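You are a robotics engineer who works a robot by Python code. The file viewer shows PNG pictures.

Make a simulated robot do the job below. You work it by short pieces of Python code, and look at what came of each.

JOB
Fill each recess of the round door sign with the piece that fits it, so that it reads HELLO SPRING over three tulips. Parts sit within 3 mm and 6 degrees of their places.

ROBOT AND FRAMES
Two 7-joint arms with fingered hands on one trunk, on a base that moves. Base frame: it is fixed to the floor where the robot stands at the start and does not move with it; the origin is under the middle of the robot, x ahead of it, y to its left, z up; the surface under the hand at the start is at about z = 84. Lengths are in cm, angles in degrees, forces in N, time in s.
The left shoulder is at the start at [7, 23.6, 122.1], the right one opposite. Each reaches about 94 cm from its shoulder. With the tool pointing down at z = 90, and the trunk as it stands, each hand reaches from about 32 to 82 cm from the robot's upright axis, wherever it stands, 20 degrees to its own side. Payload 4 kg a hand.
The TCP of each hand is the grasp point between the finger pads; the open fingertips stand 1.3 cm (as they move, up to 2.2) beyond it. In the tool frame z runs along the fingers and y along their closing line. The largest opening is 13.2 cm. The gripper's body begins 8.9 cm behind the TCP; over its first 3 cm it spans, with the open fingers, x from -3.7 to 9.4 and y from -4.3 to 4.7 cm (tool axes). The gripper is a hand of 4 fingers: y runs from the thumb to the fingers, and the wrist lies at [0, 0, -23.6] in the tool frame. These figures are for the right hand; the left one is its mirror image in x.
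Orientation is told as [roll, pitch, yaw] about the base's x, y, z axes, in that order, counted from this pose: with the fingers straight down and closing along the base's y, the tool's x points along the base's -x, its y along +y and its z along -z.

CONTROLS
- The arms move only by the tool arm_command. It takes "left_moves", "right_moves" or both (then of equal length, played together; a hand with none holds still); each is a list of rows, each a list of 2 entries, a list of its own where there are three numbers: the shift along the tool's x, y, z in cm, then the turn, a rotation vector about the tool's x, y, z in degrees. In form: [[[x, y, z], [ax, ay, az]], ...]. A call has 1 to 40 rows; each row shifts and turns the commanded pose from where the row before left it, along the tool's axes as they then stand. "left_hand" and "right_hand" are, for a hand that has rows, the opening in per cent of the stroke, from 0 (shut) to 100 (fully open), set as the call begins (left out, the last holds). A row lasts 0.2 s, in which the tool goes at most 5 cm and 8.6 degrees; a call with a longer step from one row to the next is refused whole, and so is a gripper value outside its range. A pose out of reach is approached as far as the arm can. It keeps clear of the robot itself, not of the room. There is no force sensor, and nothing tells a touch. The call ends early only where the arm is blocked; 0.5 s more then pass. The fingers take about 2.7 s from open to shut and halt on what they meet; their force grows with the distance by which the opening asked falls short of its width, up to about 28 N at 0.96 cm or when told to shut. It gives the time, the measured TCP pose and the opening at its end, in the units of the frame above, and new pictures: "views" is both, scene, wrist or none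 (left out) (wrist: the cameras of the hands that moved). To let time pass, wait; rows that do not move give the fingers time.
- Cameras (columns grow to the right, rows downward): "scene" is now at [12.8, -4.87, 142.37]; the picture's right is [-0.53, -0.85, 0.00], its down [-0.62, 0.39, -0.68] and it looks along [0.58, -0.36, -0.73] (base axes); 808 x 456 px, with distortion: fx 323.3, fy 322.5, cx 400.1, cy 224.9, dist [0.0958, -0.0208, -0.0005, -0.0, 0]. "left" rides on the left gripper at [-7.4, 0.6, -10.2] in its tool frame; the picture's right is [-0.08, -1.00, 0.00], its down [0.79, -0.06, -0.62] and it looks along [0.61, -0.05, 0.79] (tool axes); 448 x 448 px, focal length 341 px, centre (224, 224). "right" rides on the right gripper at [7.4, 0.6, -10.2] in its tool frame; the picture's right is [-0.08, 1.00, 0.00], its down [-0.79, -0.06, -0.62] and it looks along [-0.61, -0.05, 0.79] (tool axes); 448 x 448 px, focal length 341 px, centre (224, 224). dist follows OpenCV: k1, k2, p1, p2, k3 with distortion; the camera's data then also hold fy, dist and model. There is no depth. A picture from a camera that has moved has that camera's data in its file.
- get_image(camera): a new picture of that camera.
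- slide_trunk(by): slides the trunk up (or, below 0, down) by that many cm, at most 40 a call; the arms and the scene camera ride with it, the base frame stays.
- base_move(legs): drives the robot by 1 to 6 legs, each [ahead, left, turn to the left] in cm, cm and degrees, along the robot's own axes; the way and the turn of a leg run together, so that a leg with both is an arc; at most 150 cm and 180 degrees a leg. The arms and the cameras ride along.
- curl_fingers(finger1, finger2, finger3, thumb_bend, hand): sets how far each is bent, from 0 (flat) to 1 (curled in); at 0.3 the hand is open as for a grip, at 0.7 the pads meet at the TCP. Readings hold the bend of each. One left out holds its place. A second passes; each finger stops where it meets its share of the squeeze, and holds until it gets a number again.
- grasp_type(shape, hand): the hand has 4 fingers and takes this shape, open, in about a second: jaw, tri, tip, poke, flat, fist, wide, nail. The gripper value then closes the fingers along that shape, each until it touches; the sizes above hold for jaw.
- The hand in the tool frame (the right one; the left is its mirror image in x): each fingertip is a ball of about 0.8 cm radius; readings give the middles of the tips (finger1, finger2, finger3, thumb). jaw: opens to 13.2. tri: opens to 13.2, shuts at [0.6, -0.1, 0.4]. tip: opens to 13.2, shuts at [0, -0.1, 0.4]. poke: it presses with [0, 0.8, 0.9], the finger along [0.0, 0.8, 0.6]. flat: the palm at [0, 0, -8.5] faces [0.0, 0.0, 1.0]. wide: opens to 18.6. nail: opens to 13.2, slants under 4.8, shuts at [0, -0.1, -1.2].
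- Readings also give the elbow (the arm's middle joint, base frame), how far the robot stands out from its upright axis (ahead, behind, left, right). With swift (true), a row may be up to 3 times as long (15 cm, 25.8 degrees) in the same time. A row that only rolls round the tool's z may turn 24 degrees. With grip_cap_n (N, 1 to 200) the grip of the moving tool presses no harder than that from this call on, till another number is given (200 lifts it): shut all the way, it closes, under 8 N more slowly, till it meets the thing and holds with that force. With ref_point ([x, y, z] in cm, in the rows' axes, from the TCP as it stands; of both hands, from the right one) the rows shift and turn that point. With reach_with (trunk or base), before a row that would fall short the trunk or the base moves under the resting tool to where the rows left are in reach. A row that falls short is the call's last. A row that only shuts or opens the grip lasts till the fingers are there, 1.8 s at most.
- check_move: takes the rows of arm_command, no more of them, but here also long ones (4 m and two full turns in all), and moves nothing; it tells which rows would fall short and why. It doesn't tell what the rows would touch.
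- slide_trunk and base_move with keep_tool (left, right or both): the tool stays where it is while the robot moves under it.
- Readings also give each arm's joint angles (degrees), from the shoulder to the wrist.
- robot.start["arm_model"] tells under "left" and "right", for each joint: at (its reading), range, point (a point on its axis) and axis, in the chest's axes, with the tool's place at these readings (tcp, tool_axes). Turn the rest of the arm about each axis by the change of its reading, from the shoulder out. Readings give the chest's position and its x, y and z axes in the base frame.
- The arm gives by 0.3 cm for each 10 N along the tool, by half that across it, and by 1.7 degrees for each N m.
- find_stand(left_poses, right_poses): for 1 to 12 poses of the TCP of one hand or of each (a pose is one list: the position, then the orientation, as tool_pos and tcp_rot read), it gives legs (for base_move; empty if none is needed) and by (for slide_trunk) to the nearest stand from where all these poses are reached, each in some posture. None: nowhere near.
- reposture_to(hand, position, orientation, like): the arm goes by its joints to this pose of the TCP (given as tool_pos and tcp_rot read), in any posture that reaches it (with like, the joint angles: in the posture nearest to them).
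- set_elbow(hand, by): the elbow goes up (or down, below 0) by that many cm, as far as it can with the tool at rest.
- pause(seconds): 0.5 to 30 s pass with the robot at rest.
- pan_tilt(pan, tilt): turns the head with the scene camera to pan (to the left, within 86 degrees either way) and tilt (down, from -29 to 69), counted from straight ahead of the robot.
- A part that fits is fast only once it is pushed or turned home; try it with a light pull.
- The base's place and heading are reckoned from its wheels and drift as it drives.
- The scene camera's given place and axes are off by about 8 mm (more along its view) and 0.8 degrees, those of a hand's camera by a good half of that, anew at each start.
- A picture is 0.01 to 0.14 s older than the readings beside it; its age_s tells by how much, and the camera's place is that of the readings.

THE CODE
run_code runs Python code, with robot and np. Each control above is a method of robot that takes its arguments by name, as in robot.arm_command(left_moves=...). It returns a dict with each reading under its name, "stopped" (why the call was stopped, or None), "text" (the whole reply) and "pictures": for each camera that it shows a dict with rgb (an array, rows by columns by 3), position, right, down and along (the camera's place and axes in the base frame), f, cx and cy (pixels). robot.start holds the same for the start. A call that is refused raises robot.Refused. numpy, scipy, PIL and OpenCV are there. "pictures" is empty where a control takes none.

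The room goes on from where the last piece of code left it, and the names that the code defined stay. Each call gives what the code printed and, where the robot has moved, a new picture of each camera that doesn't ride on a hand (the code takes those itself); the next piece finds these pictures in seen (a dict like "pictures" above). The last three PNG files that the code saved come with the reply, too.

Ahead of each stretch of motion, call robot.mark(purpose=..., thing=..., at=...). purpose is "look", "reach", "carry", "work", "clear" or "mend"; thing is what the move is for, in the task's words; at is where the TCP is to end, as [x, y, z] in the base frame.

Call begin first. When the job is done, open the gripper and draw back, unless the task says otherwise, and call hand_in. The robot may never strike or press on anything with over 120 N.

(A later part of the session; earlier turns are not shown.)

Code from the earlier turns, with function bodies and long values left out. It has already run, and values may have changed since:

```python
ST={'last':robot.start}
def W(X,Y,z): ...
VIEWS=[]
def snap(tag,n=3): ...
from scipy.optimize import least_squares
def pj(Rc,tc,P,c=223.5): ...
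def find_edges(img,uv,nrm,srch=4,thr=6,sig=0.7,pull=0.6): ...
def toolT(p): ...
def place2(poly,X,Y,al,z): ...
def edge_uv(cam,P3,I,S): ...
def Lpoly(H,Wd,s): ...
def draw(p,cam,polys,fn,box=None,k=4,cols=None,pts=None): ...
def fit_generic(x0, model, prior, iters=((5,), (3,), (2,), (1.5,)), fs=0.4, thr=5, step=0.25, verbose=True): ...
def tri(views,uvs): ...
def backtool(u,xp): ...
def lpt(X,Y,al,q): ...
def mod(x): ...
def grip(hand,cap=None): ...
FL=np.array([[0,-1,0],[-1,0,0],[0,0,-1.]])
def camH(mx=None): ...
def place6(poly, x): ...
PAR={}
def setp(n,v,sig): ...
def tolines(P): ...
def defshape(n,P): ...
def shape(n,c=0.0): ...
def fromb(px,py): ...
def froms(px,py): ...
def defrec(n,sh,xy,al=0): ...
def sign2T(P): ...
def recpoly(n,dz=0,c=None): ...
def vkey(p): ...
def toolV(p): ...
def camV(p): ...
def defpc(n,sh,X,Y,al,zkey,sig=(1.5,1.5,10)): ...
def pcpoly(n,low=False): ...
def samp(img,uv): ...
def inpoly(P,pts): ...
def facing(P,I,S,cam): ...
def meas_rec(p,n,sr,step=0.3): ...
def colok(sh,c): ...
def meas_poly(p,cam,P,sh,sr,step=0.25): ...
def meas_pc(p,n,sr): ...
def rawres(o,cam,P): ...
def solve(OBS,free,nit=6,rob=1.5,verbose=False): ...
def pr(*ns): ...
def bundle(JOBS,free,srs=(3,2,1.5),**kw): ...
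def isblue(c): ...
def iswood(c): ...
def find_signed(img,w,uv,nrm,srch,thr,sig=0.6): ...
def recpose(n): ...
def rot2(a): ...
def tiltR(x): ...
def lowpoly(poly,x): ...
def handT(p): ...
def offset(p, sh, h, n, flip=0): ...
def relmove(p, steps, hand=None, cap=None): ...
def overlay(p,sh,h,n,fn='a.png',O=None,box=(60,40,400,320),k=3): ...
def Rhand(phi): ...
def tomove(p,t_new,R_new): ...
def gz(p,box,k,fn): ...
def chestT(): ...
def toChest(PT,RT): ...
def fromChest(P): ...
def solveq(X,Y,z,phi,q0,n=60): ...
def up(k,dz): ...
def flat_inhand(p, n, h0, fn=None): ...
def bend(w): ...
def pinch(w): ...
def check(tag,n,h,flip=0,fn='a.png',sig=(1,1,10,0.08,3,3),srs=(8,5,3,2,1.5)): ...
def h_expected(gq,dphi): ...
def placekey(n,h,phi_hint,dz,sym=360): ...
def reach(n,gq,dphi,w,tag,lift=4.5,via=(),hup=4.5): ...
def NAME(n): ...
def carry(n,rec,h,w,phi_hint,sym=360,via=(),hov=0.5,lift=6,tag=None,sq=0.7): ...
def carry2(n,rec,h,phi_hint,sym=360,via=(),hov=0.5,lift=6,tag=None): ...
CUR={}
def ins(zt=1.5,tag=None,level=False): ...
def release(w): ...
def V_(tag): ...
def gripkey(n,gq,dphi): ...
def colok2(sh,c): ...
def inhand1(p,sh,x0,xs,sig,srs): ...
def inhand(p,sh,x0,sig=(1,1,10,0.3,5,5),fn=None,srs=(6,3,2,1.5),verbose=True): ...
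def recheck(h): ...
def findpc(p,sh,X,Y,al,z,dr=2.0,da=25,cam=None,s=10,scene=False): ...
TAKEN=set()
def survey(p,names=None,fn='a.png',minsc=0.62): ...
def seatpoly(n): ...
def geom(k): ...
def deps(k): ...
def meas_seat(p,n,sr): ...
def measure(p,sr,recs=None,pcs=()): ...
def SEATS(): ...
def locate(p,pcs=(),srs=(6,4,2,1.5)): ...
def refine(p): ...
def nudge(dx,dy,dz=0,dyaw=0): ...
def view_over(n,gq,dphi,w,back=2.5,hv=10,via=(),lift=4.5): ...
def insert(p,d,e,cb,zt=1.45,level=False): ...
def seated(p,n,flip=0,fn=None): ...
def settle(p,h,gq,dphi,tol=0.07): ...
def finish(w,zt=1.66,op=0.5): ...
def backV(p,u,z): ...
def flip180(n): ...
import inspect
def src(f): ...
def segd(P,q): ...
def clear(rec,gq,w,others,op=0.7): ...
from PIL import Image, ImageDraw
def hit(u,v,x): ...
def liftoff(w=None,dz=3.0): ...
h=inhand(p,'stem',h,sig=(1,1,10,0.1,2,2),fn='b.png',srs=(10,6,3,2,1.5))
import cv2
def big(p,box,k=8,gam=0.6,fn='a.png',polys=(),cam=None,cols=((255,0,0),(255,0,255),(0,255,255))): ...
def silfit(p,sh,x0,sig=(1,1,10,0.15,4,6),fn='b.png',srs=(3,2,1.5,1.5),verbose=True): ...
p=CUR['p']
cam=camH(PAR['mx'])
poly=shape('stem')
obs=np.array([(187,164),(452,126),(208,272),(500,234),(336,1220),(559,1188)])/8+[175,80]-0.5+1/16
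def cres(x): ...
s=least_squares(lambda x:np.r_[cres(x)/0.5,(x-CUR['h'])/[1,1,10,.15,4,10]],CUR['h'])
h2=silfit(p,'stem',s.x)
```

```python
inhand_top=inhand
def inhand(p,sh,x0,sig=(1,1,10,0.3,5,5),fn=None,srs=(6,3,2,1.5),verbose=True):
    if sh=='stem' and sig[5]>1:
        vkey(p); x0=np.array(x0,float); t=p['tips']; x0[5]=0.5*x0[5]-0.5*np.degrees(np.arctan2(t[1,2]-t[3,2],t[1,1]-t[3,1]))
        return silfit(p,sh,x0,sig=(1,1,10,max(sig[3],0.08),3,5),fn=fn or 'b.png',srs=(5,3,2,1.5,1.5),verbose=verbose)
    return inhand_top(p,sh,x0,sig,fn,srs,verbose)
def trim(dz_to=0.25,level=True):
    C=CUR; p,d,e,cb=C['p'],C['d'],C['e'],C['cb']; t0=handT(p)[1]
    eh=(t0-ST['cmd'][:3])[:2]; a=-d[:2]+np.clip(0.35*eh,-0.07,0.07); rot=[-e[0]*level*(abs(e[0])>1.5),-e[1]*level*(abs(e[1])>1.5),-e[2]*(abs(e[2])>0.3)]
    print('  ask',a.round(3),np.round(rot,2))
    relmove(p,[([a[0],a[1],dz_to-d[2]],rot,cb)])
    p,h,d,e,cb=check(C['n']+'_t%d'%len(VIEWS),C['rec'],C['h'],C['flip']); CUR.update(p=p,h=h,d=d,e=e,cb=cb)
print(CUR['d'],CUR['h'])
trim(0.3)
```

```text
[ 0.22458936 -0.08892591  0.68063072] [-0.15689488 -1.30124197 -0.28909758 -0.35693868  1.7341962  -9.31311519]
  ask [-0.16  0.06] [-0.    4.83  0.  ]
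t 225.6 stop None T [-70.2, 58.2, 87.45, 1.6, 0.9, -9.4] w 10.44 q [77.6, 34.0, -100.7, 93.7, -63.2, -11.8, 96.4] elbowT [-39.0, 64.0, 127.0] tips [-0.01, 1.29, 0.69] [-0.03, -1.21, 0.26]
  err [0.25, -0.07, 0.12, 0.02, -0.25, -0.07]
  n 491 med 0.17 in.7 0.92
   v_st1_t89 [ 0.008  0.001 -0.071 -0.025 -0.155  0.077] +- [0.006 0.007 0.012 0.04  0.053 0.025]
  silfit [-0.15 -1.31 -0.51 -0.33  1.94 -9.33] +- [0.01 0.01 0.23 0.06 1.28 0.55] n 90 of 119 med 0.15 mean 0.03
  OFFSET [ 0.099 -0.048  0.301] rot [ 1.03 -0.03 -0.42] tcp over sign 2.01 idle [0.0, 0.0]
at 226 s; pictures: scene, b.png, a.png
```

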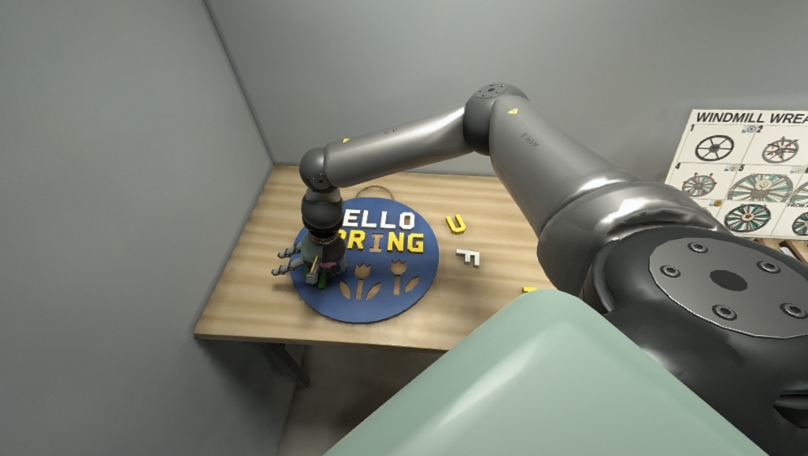

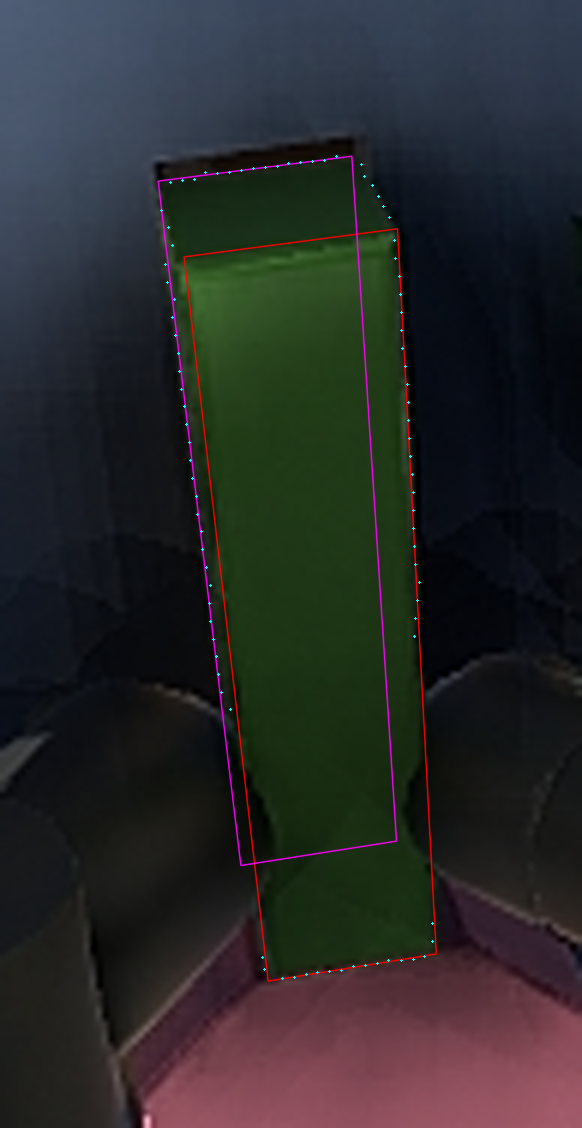

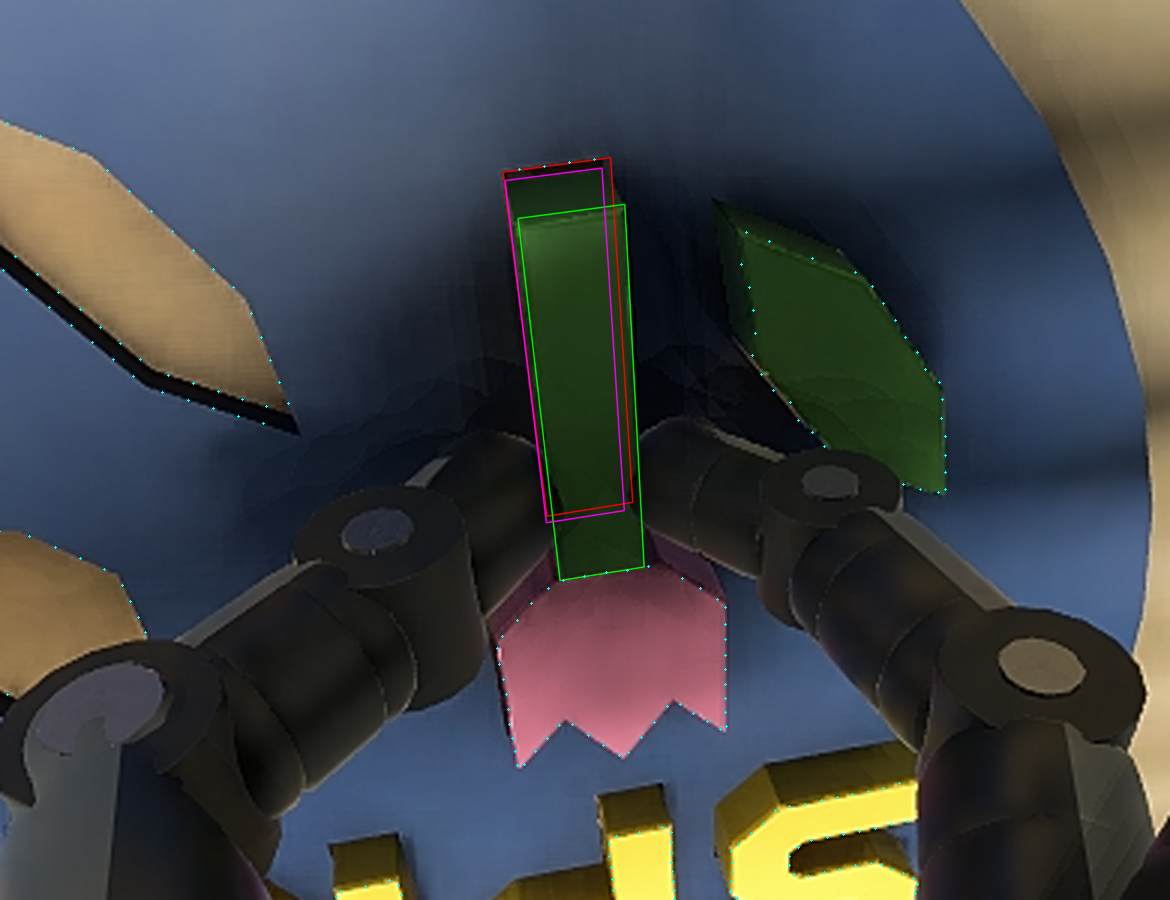

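```python
CUR['d'][0]+=0.05
print(finish(1.17,zt=1.47,op=0.5))
```

```text
hand err [ 0.208 -0.094] ask [-0.079  0.015]
t 226.7 stop None T [-70.43, 58.2, 87.23, 2.2, 0.8, -9.4] w 10.43 q [77.3, 33.5, -100.8, 92.9, -63.0, -11.7, 95.6] elbowT [-39.0, 63.0, 127.0] tips [-0.01, 1.39, 0.58] [-0.03, -1.21, 0.26]
  err [0.11, -0.09, 0.44, 0.2, -0.35, -0.07]
  n 434 med 0.21 in.7 0.9
   v_st1_e90 [ 0.058 -0.048 -0.115 -0.064 -0.127 -0.022] +- [0.005 0.009 0.012 0.039 0.057 0.024]
  silfit [ -0.22  -1.3   -1.43  -0.35   1.21 -10.96] +- [0.01 0.01 0.25 0.06 1.2  0.61] n 90 of 119 med 0.15 mean -0.02
  OFFSET [-0.089 -0.123  0.007] rot [ 0.36 -1.7  -0.75] tcp over sign 1.72 idle [0.0, 0.0]
  hand moved [-0.171 -0.071 -0.289] asked [-0.149  0.048] in-hand change [-0.07  0.02 -0.91 -0.02 -0.73 -1.63]
  NOT IN
False
at 227 s; pictures: scene, b.png, a.png
```

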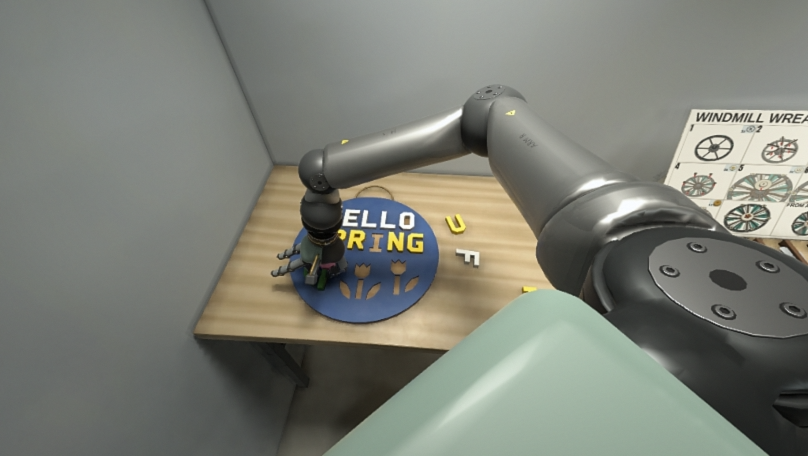

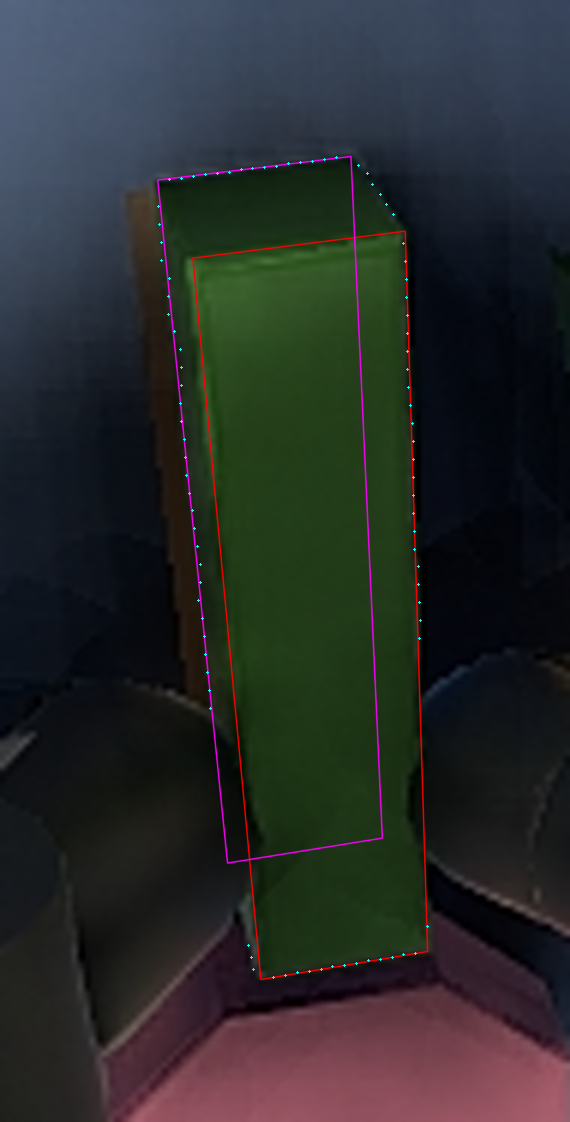

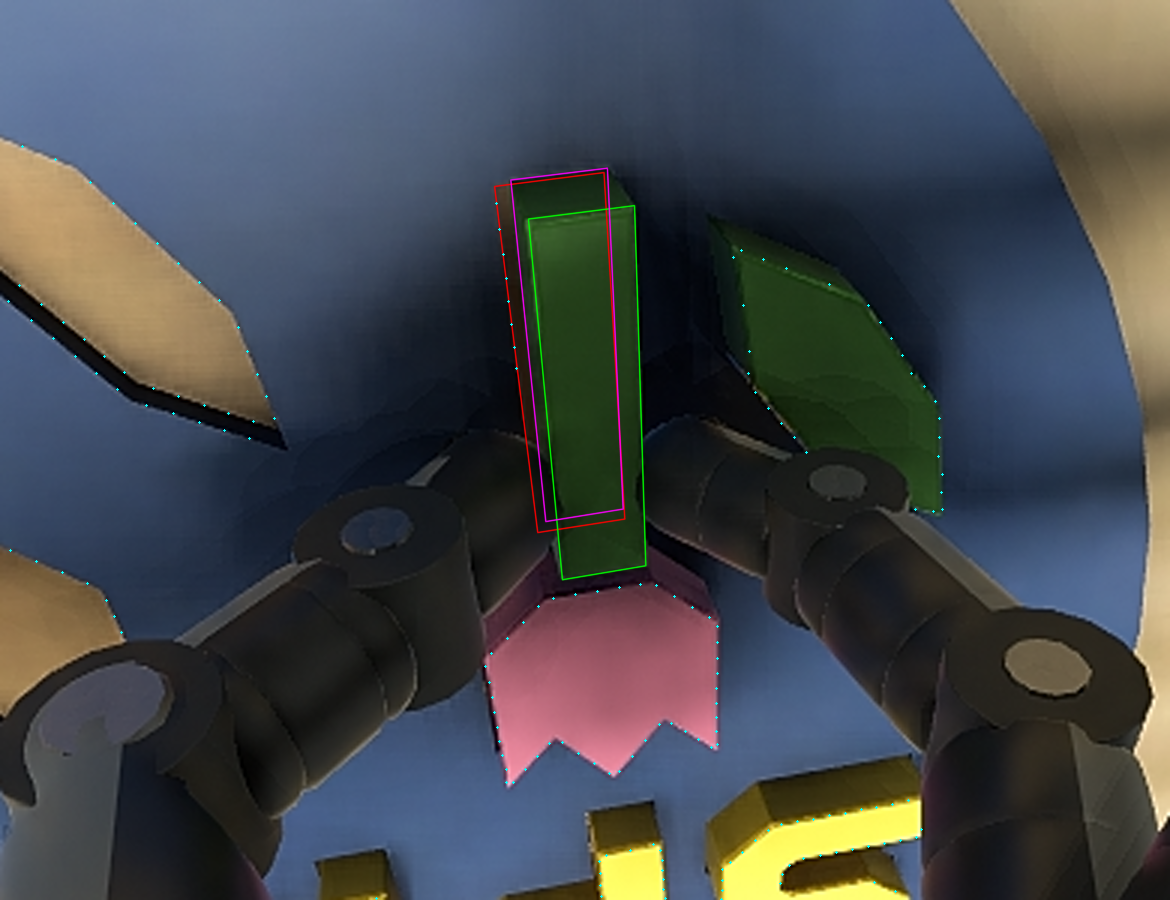

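```python
robot.mark(purpose='mend',thing=NAME('st1'),at=W(*(ST['cmd'][:3]+[0.1,0.14,0.1])).tolist())
nudge(0.10,0.14,dz=0.1,dyaw=0.4)
```

```text
t 227.4 stop None T [-70.6, 58.14, 87.32, 2.2, 0.9, -9.4] w 10.68 q [77.4, 33.7, -100.8, 93.0, -63.0, -11.6, 95.5] elbowT [-39.0, 63.0, 127.0] tips [0.0, 1.08, 0.52] [-0.02, -1.58, 0.43]
  err [-0.15, -0.29, 0.43, -0.2, -0.25, -0.07]
  n 485 med 0.2 in.7 0.91
   v_st1_n91 [ 0.064 -0.008  0.003  0.009 -0.121  0.022] +- [0.006 0.008 0.012 0.04  0.054 0.026]
  silfit [ -0.52  -1.28 -10.2   -0.33   2.28  -5.14] +- [0.08 0.04 0.78 0.07 1.96 3.54] n 15 of 120 med 0.16 mean -0.02
  OFFSET [-0.633 -0.021  0.206] rot [ 0.85  4.26 -9.61] tcp over sign 1.85 idle [0.0, 0.0]
  hand moved [-0.107  0.074  0.132] in-hand change [-0.3   0.02 -8.78  0.02  1.06  5.82]
at 227 s; pictures: scene, b.png, a.png
```

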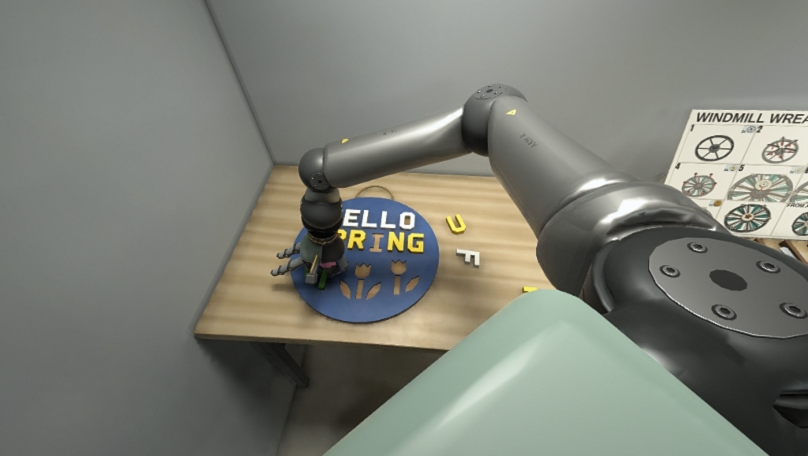

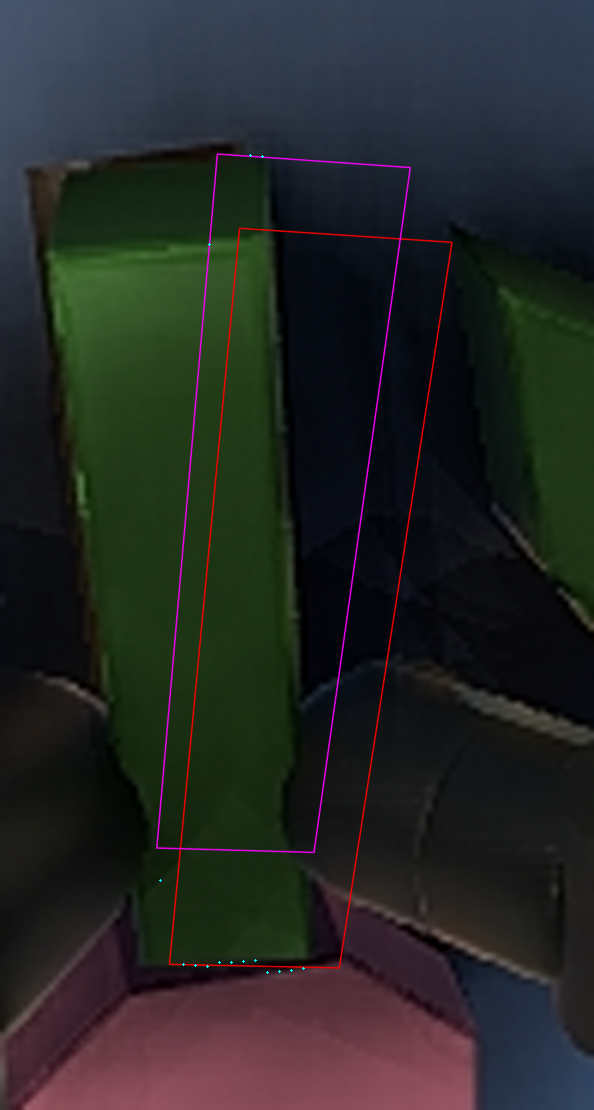

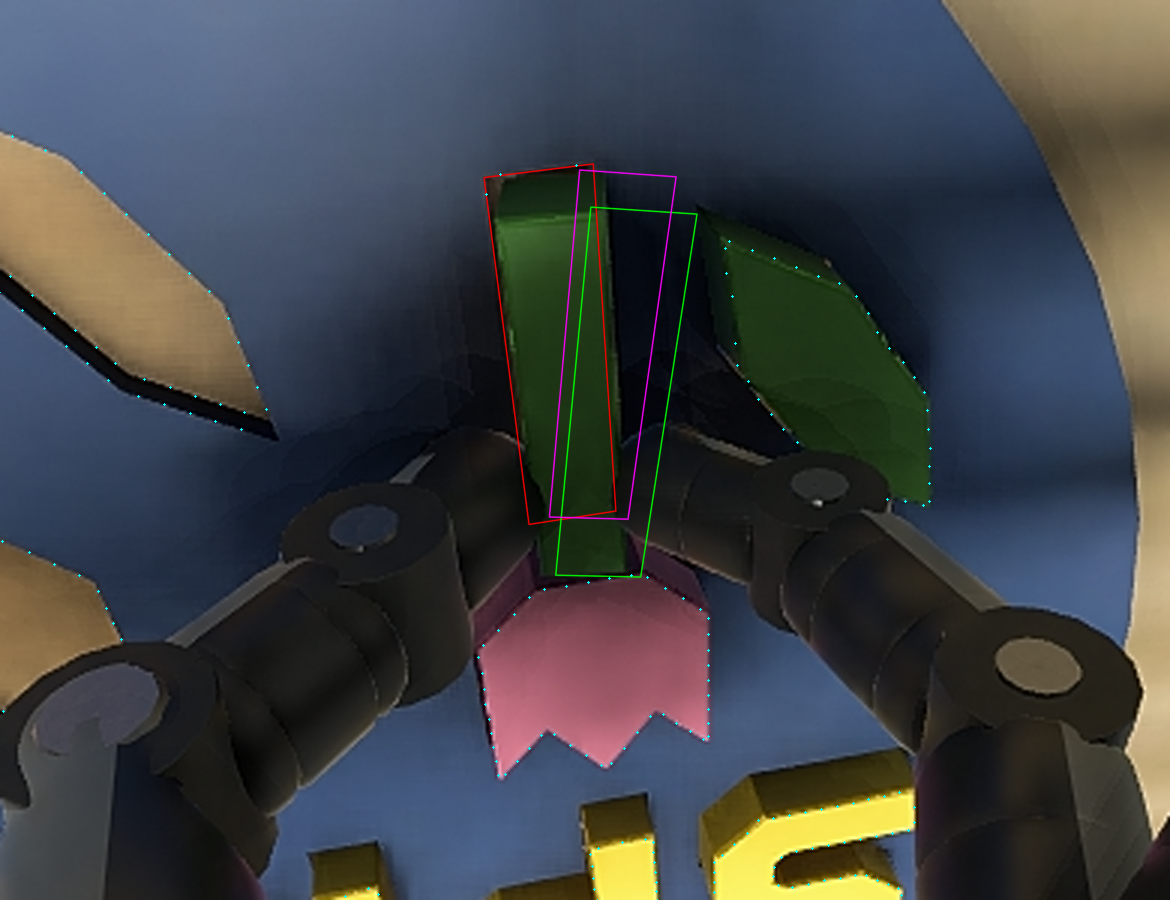

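```python
p=CUR['p']; t=p['tips']; 
for ry in (-2,2,6):
    h2=silfit(p,'stem',[0.2,-1.3,-1,-0.4,1,ry],sig=(1,1,10,0.1,3,6),srs=(5,3,2,1.5,1.5))
recheck(h2); print(ST['last']['right_bend'],handT(p)[1],ST['cmd'])
```

```text
silfit [ 0.08 -1.4  -1.03 -0.18  0.39 -1.  ] +- [0.01 0.02 0.24 0.06 1.34 0.96] n 86 of 119 med 0.35 mean -0.3
  silfit [ 0.11 -1.39 -0.24 -0.31  3.07  2.45] +- [0.01 0.02 0.27 0.07 1.7  0.59] n 87 of 119 med 0.13 mean 0.02
  silfit [ 0.11 -1.39 -0.23 -0.31  3.15  2.49] +- [0.01 0.02 0.27 0.07 1.7  0.59] n 87 of 119 med 0.12 mean 0.02
  OFFSET [-0.192 -0.09   0.153] rot [ 1.84 11.82  0.22]
[0.0, 0.69, 0.0, 0.67] [-70.52196895  58.18214257  87.2130712 ] [-70.44897514  58.42878469  86.88972215   2.40070996   1.15120337  -9.33471518]
at 227 s; pictures: b.png
```

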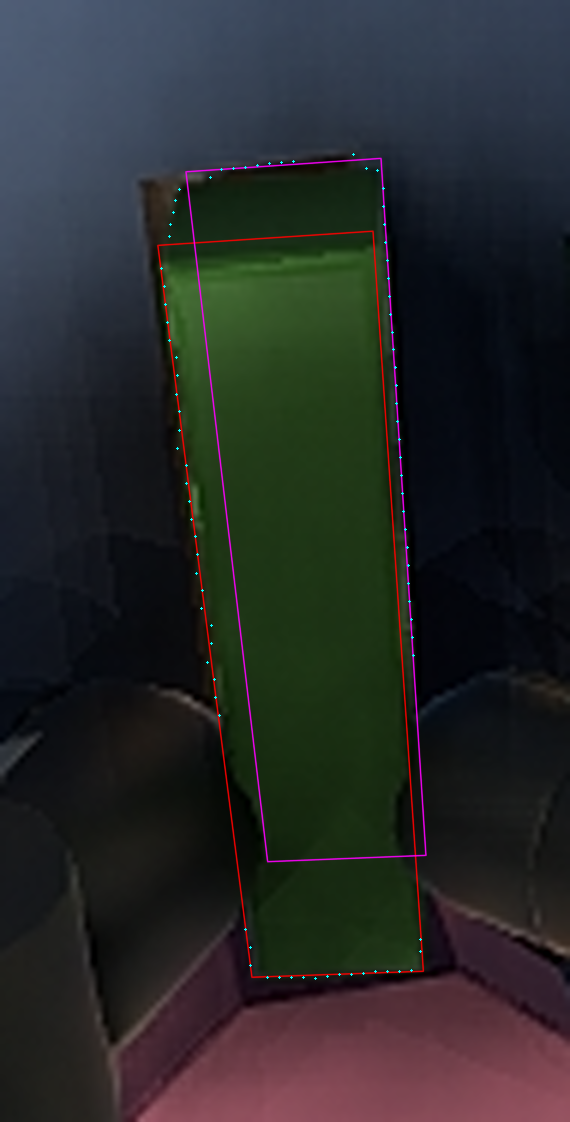

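```python
def inhand(p,sh,x0,sig=(1,1,10,0.3,5,5),fn=None,srs=(6,3,2,1.5),verbose=True):
    if sh=='stem' and sig[5]>1:
        vkey(p); x0=np.array(x0,float); t=p['tips']; x0[5]=-np.degrees(np.arctan2(t[1,2]-t[3,2],t[1,1]-t[3,1])); x0[0]=-(t[1,1]+t[3,1])/2-0.1
        outs=[]
        for dx in (0,-0.08,0.08):
            for dr in (0,-4,4):
                for dy in (0,0.1,-0.1):
                    try: x=silfit(p,sh,x0+[dx,dy,0,0,0,dr],sig=(1,1,10,max(sig[3],0.08),3,6),fn=None,srs=(4,2.5,1.5,1.5),verbose=False); outs.append((SIL['sc'],x))
                    except Exception as ex: pass
        x=max(outs,key=lambda t:t[0])[1]; print('  scores',sorted([int(o[0]) for o in outs])[::-3])
        return silfit(p,sh,np.r_[x[:3],0.5*(x[3]+x0[3]),0.5*(x[4]+x0[4]),x[5]],sig=(1,1,10,max(sig[3],0.08),3,6),fn=fn or 'b.png',srs=(2,1.5,1.5),verbose=verbose)
    return inhand_top(p,sh,x0,sig,fn,srs,verbose)
SIL={}
s_=inspect.getsource(silfit).replace("    if verbose: print","    SIL['sc']=np.exp(-(raw(x)/0.4)**2).sum()\n    if verbose: print"); exec(s_)
C=CUR; robot.mark(purpose='mend',thing=NAME('st1'),at=W(*(ST['cmd'][:3]+[0,0,0.65])).tolist())
relmove(C['p'],[([0,0,0.45],[0,-3,0],C['cb']),([0,-0.04,0.65],[0,-9,0],C['cb'])])
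p,h,d,e,cb=check('st1_m',C['rec'],C['h'],C['flip']); CUR.update(p=p,h=h,d=d,e=e,cb=cb)
```

```text
t 228.4 stop None T [-70.58, 58.31, 87.64, 2.1, 1.4, -0.2] w 10.05 q [79.6, 25.5, -101.8, 84.2, -72.4, -6.5, 97.4] elbowT [-44.0, 62.0, 128.0] tips [0.04, 1.67, 0.65] [-0.03, -0.83, 0.61]
  err [0.14, -0.08, 0.09, -0.13, -0.09, 0.14]
  n 451 med 0.15 in.7 0.86
   v_st1_m [ 0.029 -0.101 -0.007  0.052 -0.066 -0.027] +- [0.007 0.007 0.014 0.041 0.054 0.028]
  scores [66, 66, 66, 66, 58, 57, 50, 50, 48]
  silfit [-0.55 -1.32 -0.36 -0.34 -1.79  0.82] +- [0.01 0.01 0.27 0.05 0.94 0.82] n 88 of 118 med 0.16 mean 0.04
  OFFSET [-0.553 -0.105  0.495] rot [-3.16  0.86  0.24] tcp over sign 2.22 idle [0.0, 0.0]
at 228 s; pictures: scene, b.png, a.png
```

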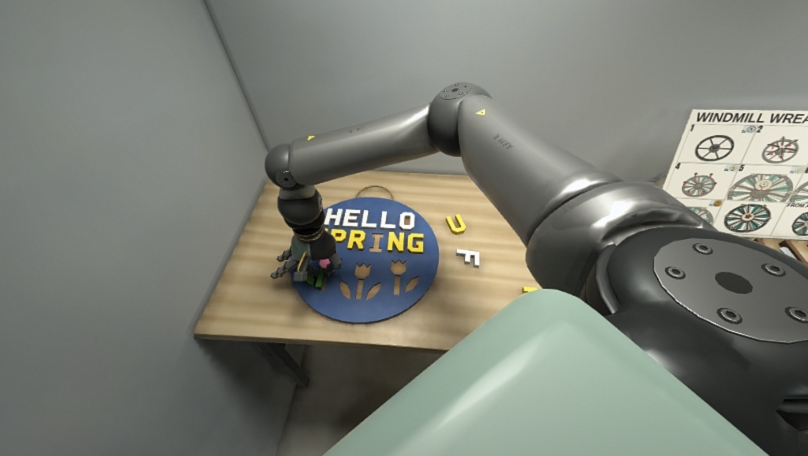

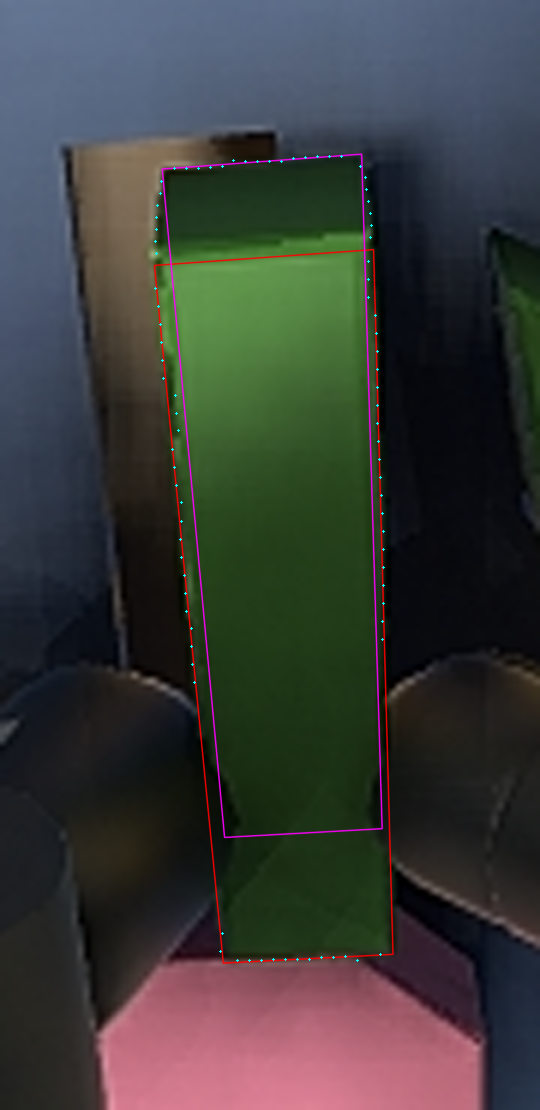

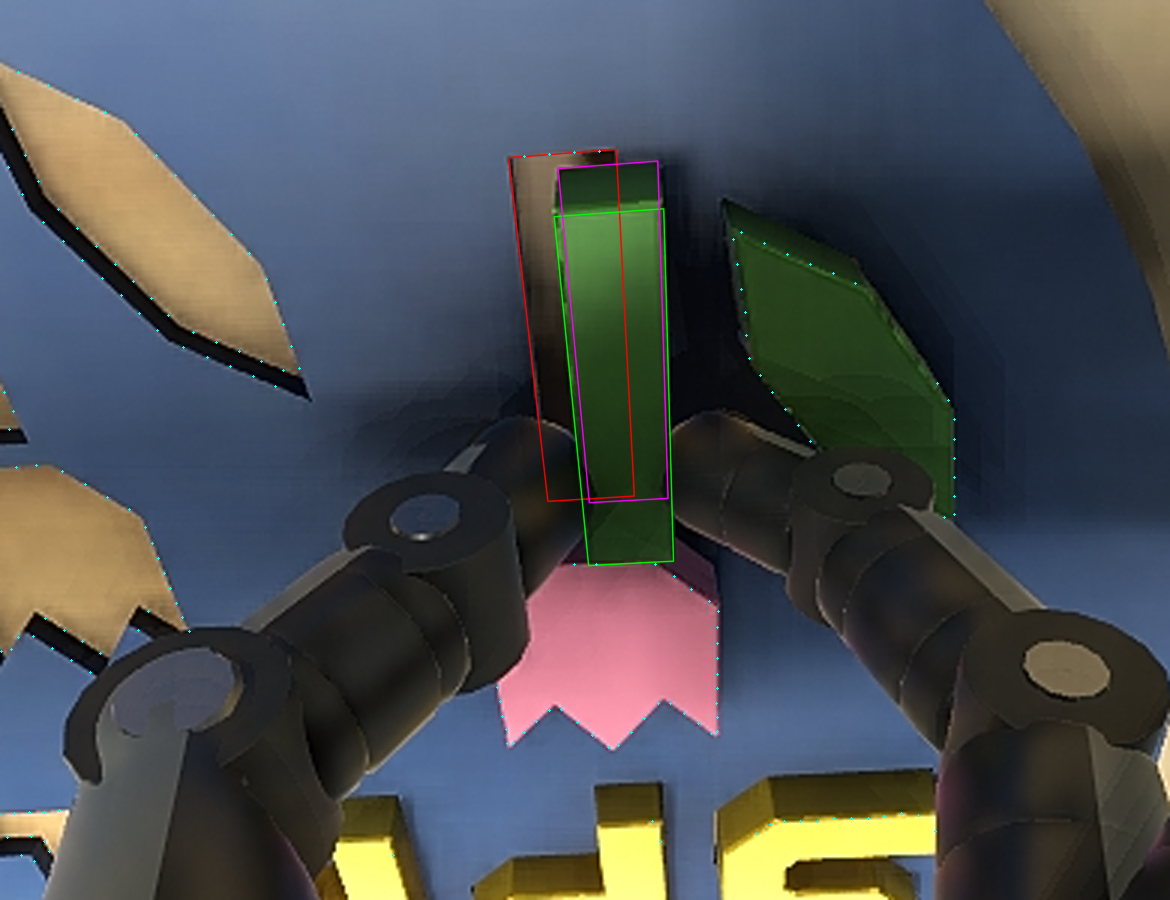

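```python
def silfit(p,sh,x0,sig=(1,1,10,0.15,4,6),fn='b.png',srs=(3,2,1.5,1.5),verbose=True):
    from scipy.spatial import ConvexHull
    cam=camH(PAR['mx']); poly=shape(sh); n=len(poly); x0=np.array(x0,float); x=x0.copy(); img=p['f32']
    V=lambda x: np.r_[place6(poly,x),lowpoly(poly,x)]
    for sr in srs:
        u=pj(*cam,V(x)); hv=ConvexHull(u).vertices; c=u[hv].mean(0); E=[]
        P=place6(poly,x); X,fc=facing(P,np.arange(n),np.full(n,0.5),cam)
        for a,b,inner in [(a,b,0) for a,b in zip(hv,np.roll(hv,-1))]+[(i,(i+1)%n,1) for i in range(n) if fc[i]>0.2]:
            L=np.linalg.norm(u[b]-u[a]); t=(u[b]-u[a])/L; nr=np.array([t[1],-t[0]]); nr*=np.sign(nr@(c-u[a]))
            for s in np.arange(2.0,L-1.9,2.0 if L<40 else 3.0): E.append((a,b,*(u[a]+t*s),*nr,inner))
        E=np.array(E); m,ok,g=find_edges(img,E[:,2:4],E[:,4:6],sr,2.5); nr=E[:,4:6]; inn=E[:,6]>0
        if inn.any(): m[inn],ok[inn],_=find_edges(img,E[inn,2:4],E[inn,4:6],max(sr,4),2.5,pull=0.2)
        ci=samp(img,m+2*nr); co=samp(img,m-2*nr); ok&=colok2(sh,ci)&np.where(inn,ci.sum(1)>1.15*co.sum(1),~(colok2(sh,co)&(co.sum(1)>0.8*ci.sum(1))))
        tips=pj(*cam,p['tips'][[1,3]]@FL); ok&=np.min([np.linalg.norm(m-t,axis=1) for t in tips],0)>27
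        A=E[ok,0].astype(int); B=E[ok,1].astype(int); M=m[ok]; N0=nr[ok]; sd=np.where(inn,0.7,0.5)[ok]
        def raw(x):
            u=pj(*cam,V(x)); t=u[B]-u[A]; t/=np.linalg.norm(t,axis=1)[:,None]; nn=np.c_[t[:,1],-t[:,0]]; nn*=np.sign((nn*N0).sum(1))[:,None]; return ((M-u[A])*nn).sum(1)
        def res(x):
            e=raw(x)/sd; return np.r_[np.sign(e)*np.sqrt(np.log1p(e*e))*0.6,(x-x0)/np.array(sig)]
        sol=least_squares(res,x,x_scale='jac'); x=sol.x
    SIL['sc']=np.exp(-(raw(x)/sd/0.8)**2).sum()
    if verbose: print('  silfit',x.round(2),'+-',np.sqrt(np.diag(np.linalg.inv(sol.jac.T@sol.jac))).round(2),'n',len(M),'of',len(E),'med',np.median(np.abs(raw(x))).round(2),'inner',np.round(raw(x)[inn[ok]].mean(),2) if inn[ok].any() else None)
    if fn: draw(p,cam,[place6(poly,x),lowpoly(poly,x)],fn,k=6,pts=M,cols=[(255,0,0),(255,0,255)])
    return x
for tg,h0 in (('st1_b2',[0.04,-1.29,-0.15,-0.49,0.38,-1.97]),('st1_d',[-0.16,-1.3,-0.29,-0.36,1.73,-9.31]),('st1_t89',[-0.16,-1.3,-0.29,-0.36,1.73,-9.31])):
    silfit(V_(tg),'stem',h0,fn=None)
h=inhand(CUR['p'],'stem',[-0.55,-1.32,-0.36,-0.34,1,0.8],sig=(1,1,10,0.1,3,3)); recheck(h)
```

```text
silfit [ 0.02 -1.33 -0.21 -0.38 -0.27 -1.52] +- [0.01 0.02 0.17 0.04 0.48 0.4 ] n 135 of 135 med 0.23 inner -0.07
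  silfit [-0.15 -1.3  -0.24 -0.29  0.07 -8.88] +- [0.01 0.02 0.22 0.04 0.47 0.46] n 107 of 136 med 0.16 inner 0.18
  silfit [-0.15 -1.32 -0.39 -0.25  0.17 -8.92] +- [0.01 0.02 0.24 0.04 0.45 0.47] n 106 of 136 med 0.17 inner 0.1
  scores [65, 65, 62, 62, 62, 62, 59, 59, 59]
  silfit [-0.55 -1.31  0.19 -0.43  0.19  3.29] +- [0.01 0.02 0.22 0.04 0.51 0.46] n 107 of 136 med 0.23 inner -0.26
  OFFSET [-0.618 -0.052  0.401] rot [-1.25  3.4   0.76]
at 228 s; pictures: b.png
```

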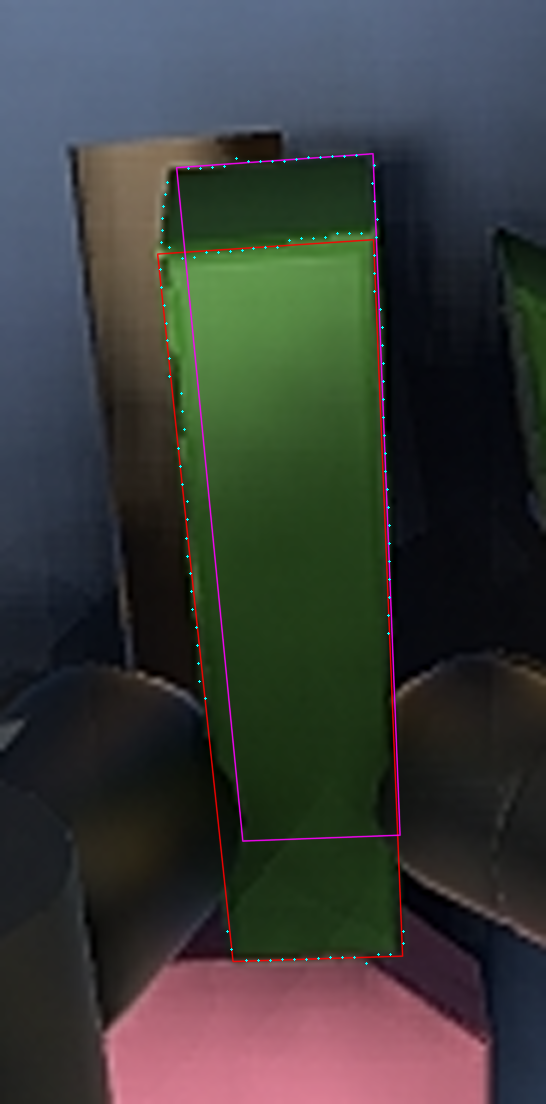

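```python
C=CUR; C['h']=np.array([-0.55,-1.315,-0.2,-0.39,-0.3,1.2]); recheck(C['h'])
robot.mark(purpose='carry',thing=NAME('st1'),at=W(*(ST['cmd'][:3]+[0.58,0.09,-0.6])).tolist())
relmove(C['p'],[([0.6,0.08,-0.22],[0,0,-0.3],C['cb'])])
p,h,d,e,cb=check('st1_m2',C['rec'],C['h'],C['flip']); CUR.update(p=p,h=h,d=d,e=e,cb=cb); print(handT(p)[1]-ST['cmd'][:3])
```

```text
OFFSET [-0.564 -0.063  0.443] rot [-1.69  1.29  0.39]
t 229.0 stop None T [-69.91, 58.22, 87.31, 2.1, 1.4, -0.2] w 10.02 q [79.3, 26.5, -101.8, 85.1, -72.1, -7.0, 97.3] elbowT [-43.0, 62.0, 127.0] tips [0.04, 1.67, 0.65] [-0.03, -0.83, 0.61]
  err [0.2, -0.24, -0.01, 0.17, -0.09, 0.14]
  n 448 med 0.16 in.7 0.88
   v_st1_m2 [ 0.008 -0.005  0.003  0.082 -0.118 -0.009] +- [0.006 0.006 0.012 0.039 0.056 0.026]
  scores [66, 61, 60, 57, 49, 44, 44, 44, 44]
  silfit [-0.56 -1.31 -0.21 -0.44  0.08  1.02] +- [0.01 0.01 0.32 0.04 0.48 0.9 ] n 106 of 135 med 0.18 inner -0.31
  OFFSET [0.047 0.023 0.087] rot [-1.24  1.14  0.43] tcp over sign 1.92 idle [0.0, 0.0]
[ 0.18768074 -0.14591052 -0.04164012]
at 229 s; pictures: scene, b.png, a.png
```

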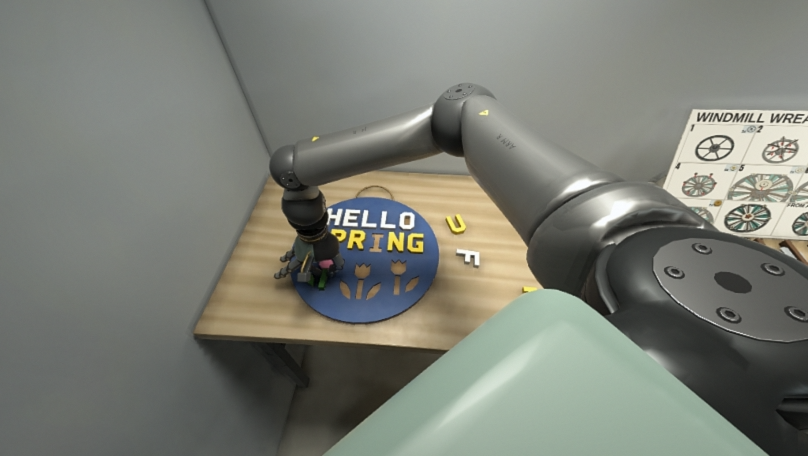

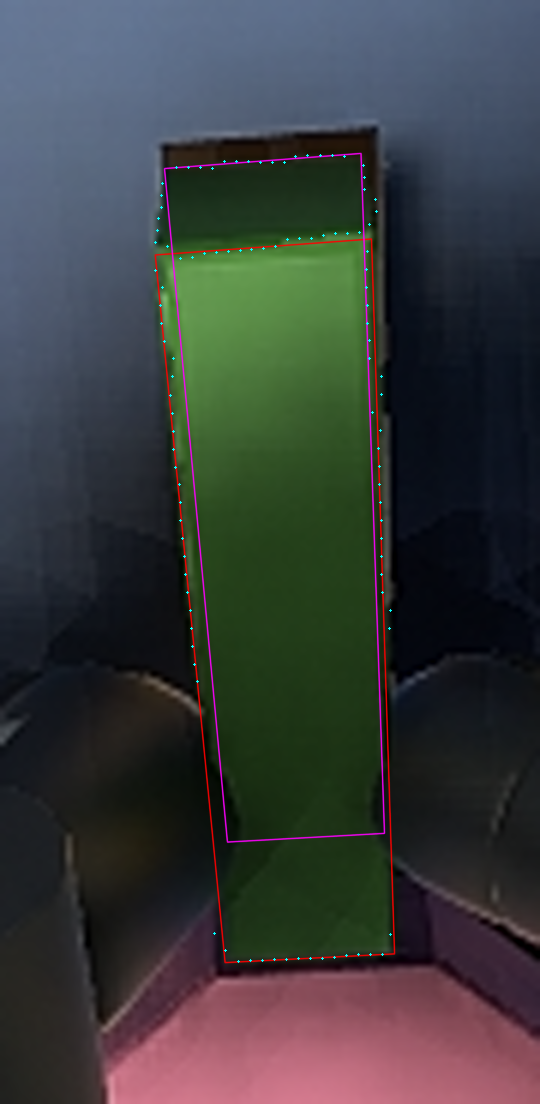

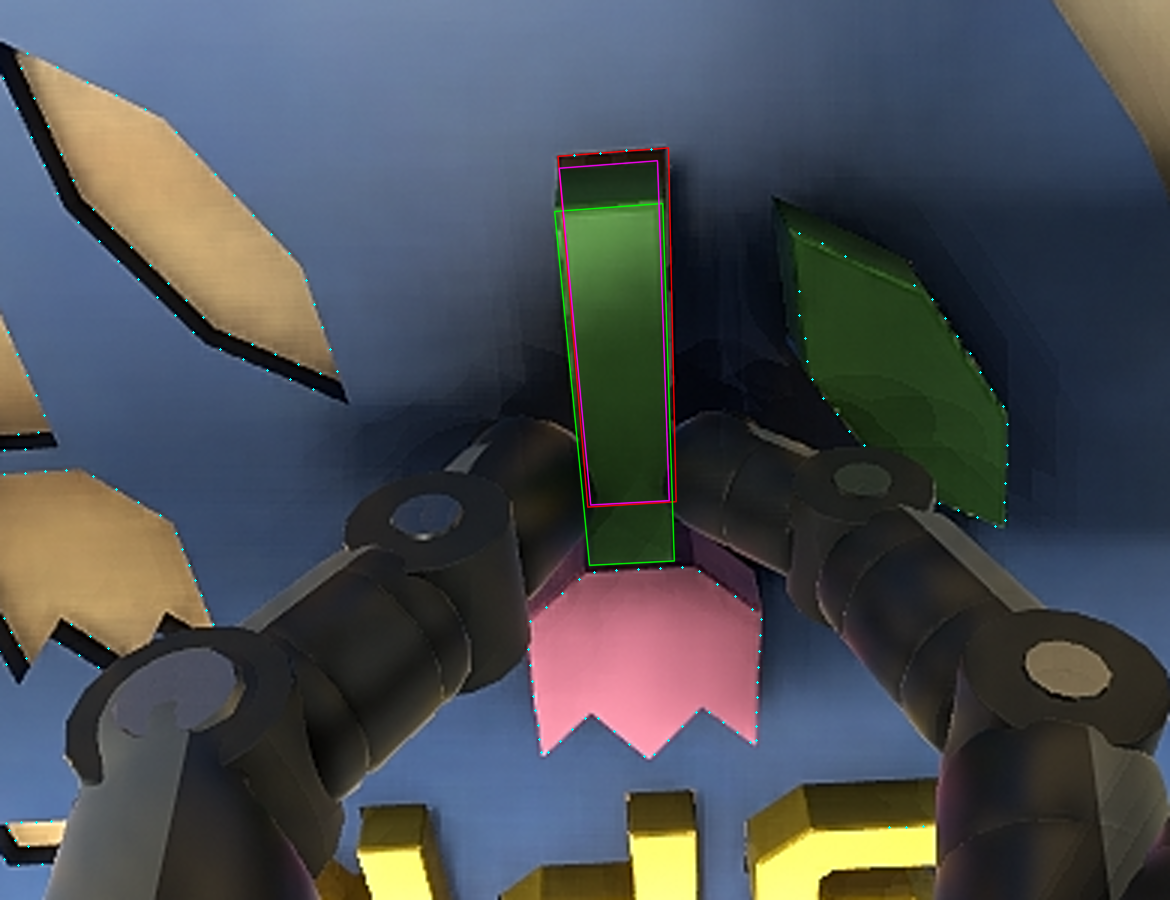

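```python
def drop(dz,ax=0,ay=0,rot=(0,0,0)):
    C=CUR; t0=handT(C['p'])[1]
    relmove(C['p'],[([ax,ay,dz*0.5],rot,C['cb']),([ax,ay,dz],rot,C['cb'])])
    p,h,d,e,cb=check(C['n']+'_e%d'%len(VIEWS),C['rec'],C['h'],C['flip']); print('  hand moved',(handT(p)[1]-t0).round(3),'in-hand change',(h-C['h']).round(2))
    CUR.update(p=p,h=h,d=d,e=e,cb=cb)
drop(-0.33,-0.015,-0.03)
```

```text
t 229.9 stop None T [-70.08, 58.24, 87.03, 2.1, 1.4, -0.3] w 10.39 q [79.0, 26.2, -101.9, 84.7, -71.8, -7.1, 97.1] elbowT [-43.0, 62.0, 128.0] tips [-0.05, 1.52, 0.62] [0.08, -1.19, 0.51]
  err [0.04, -0.2, 0.04, 0.17, -0.09, 0.04]
  n 447 med 0.18 in.7 0.85
   v_st1_e94 [ 0.14  -0.009  0.026  0.098 -0.108  0.022] +- [0.006 0.007 0.012 0.038 0.056 0.026]
  scores [71, 71, 71, 71, 71, 70, 63, 23, 22]
  silfit [-0.42 -1.3  -0.65 -0.42  1.01  1.92] +- [0.01 0.01 0.23 0.03 0.45 0.84] n 113 of 134 med 0.19 inner 0.23
  OFFSET [ 0.081  0.032 -0.099] rot [-0.35  2.08 -0.03] tcp over sign 1.71 idle [0.0, 0.0]
  hand moved [-0.08  -0.029 -0.204] in-hand change [ 0.14  0.01 -0.44  0.02  0.93  0.9 ]
at 230 s; pictures: scene, b.png, a.png
```

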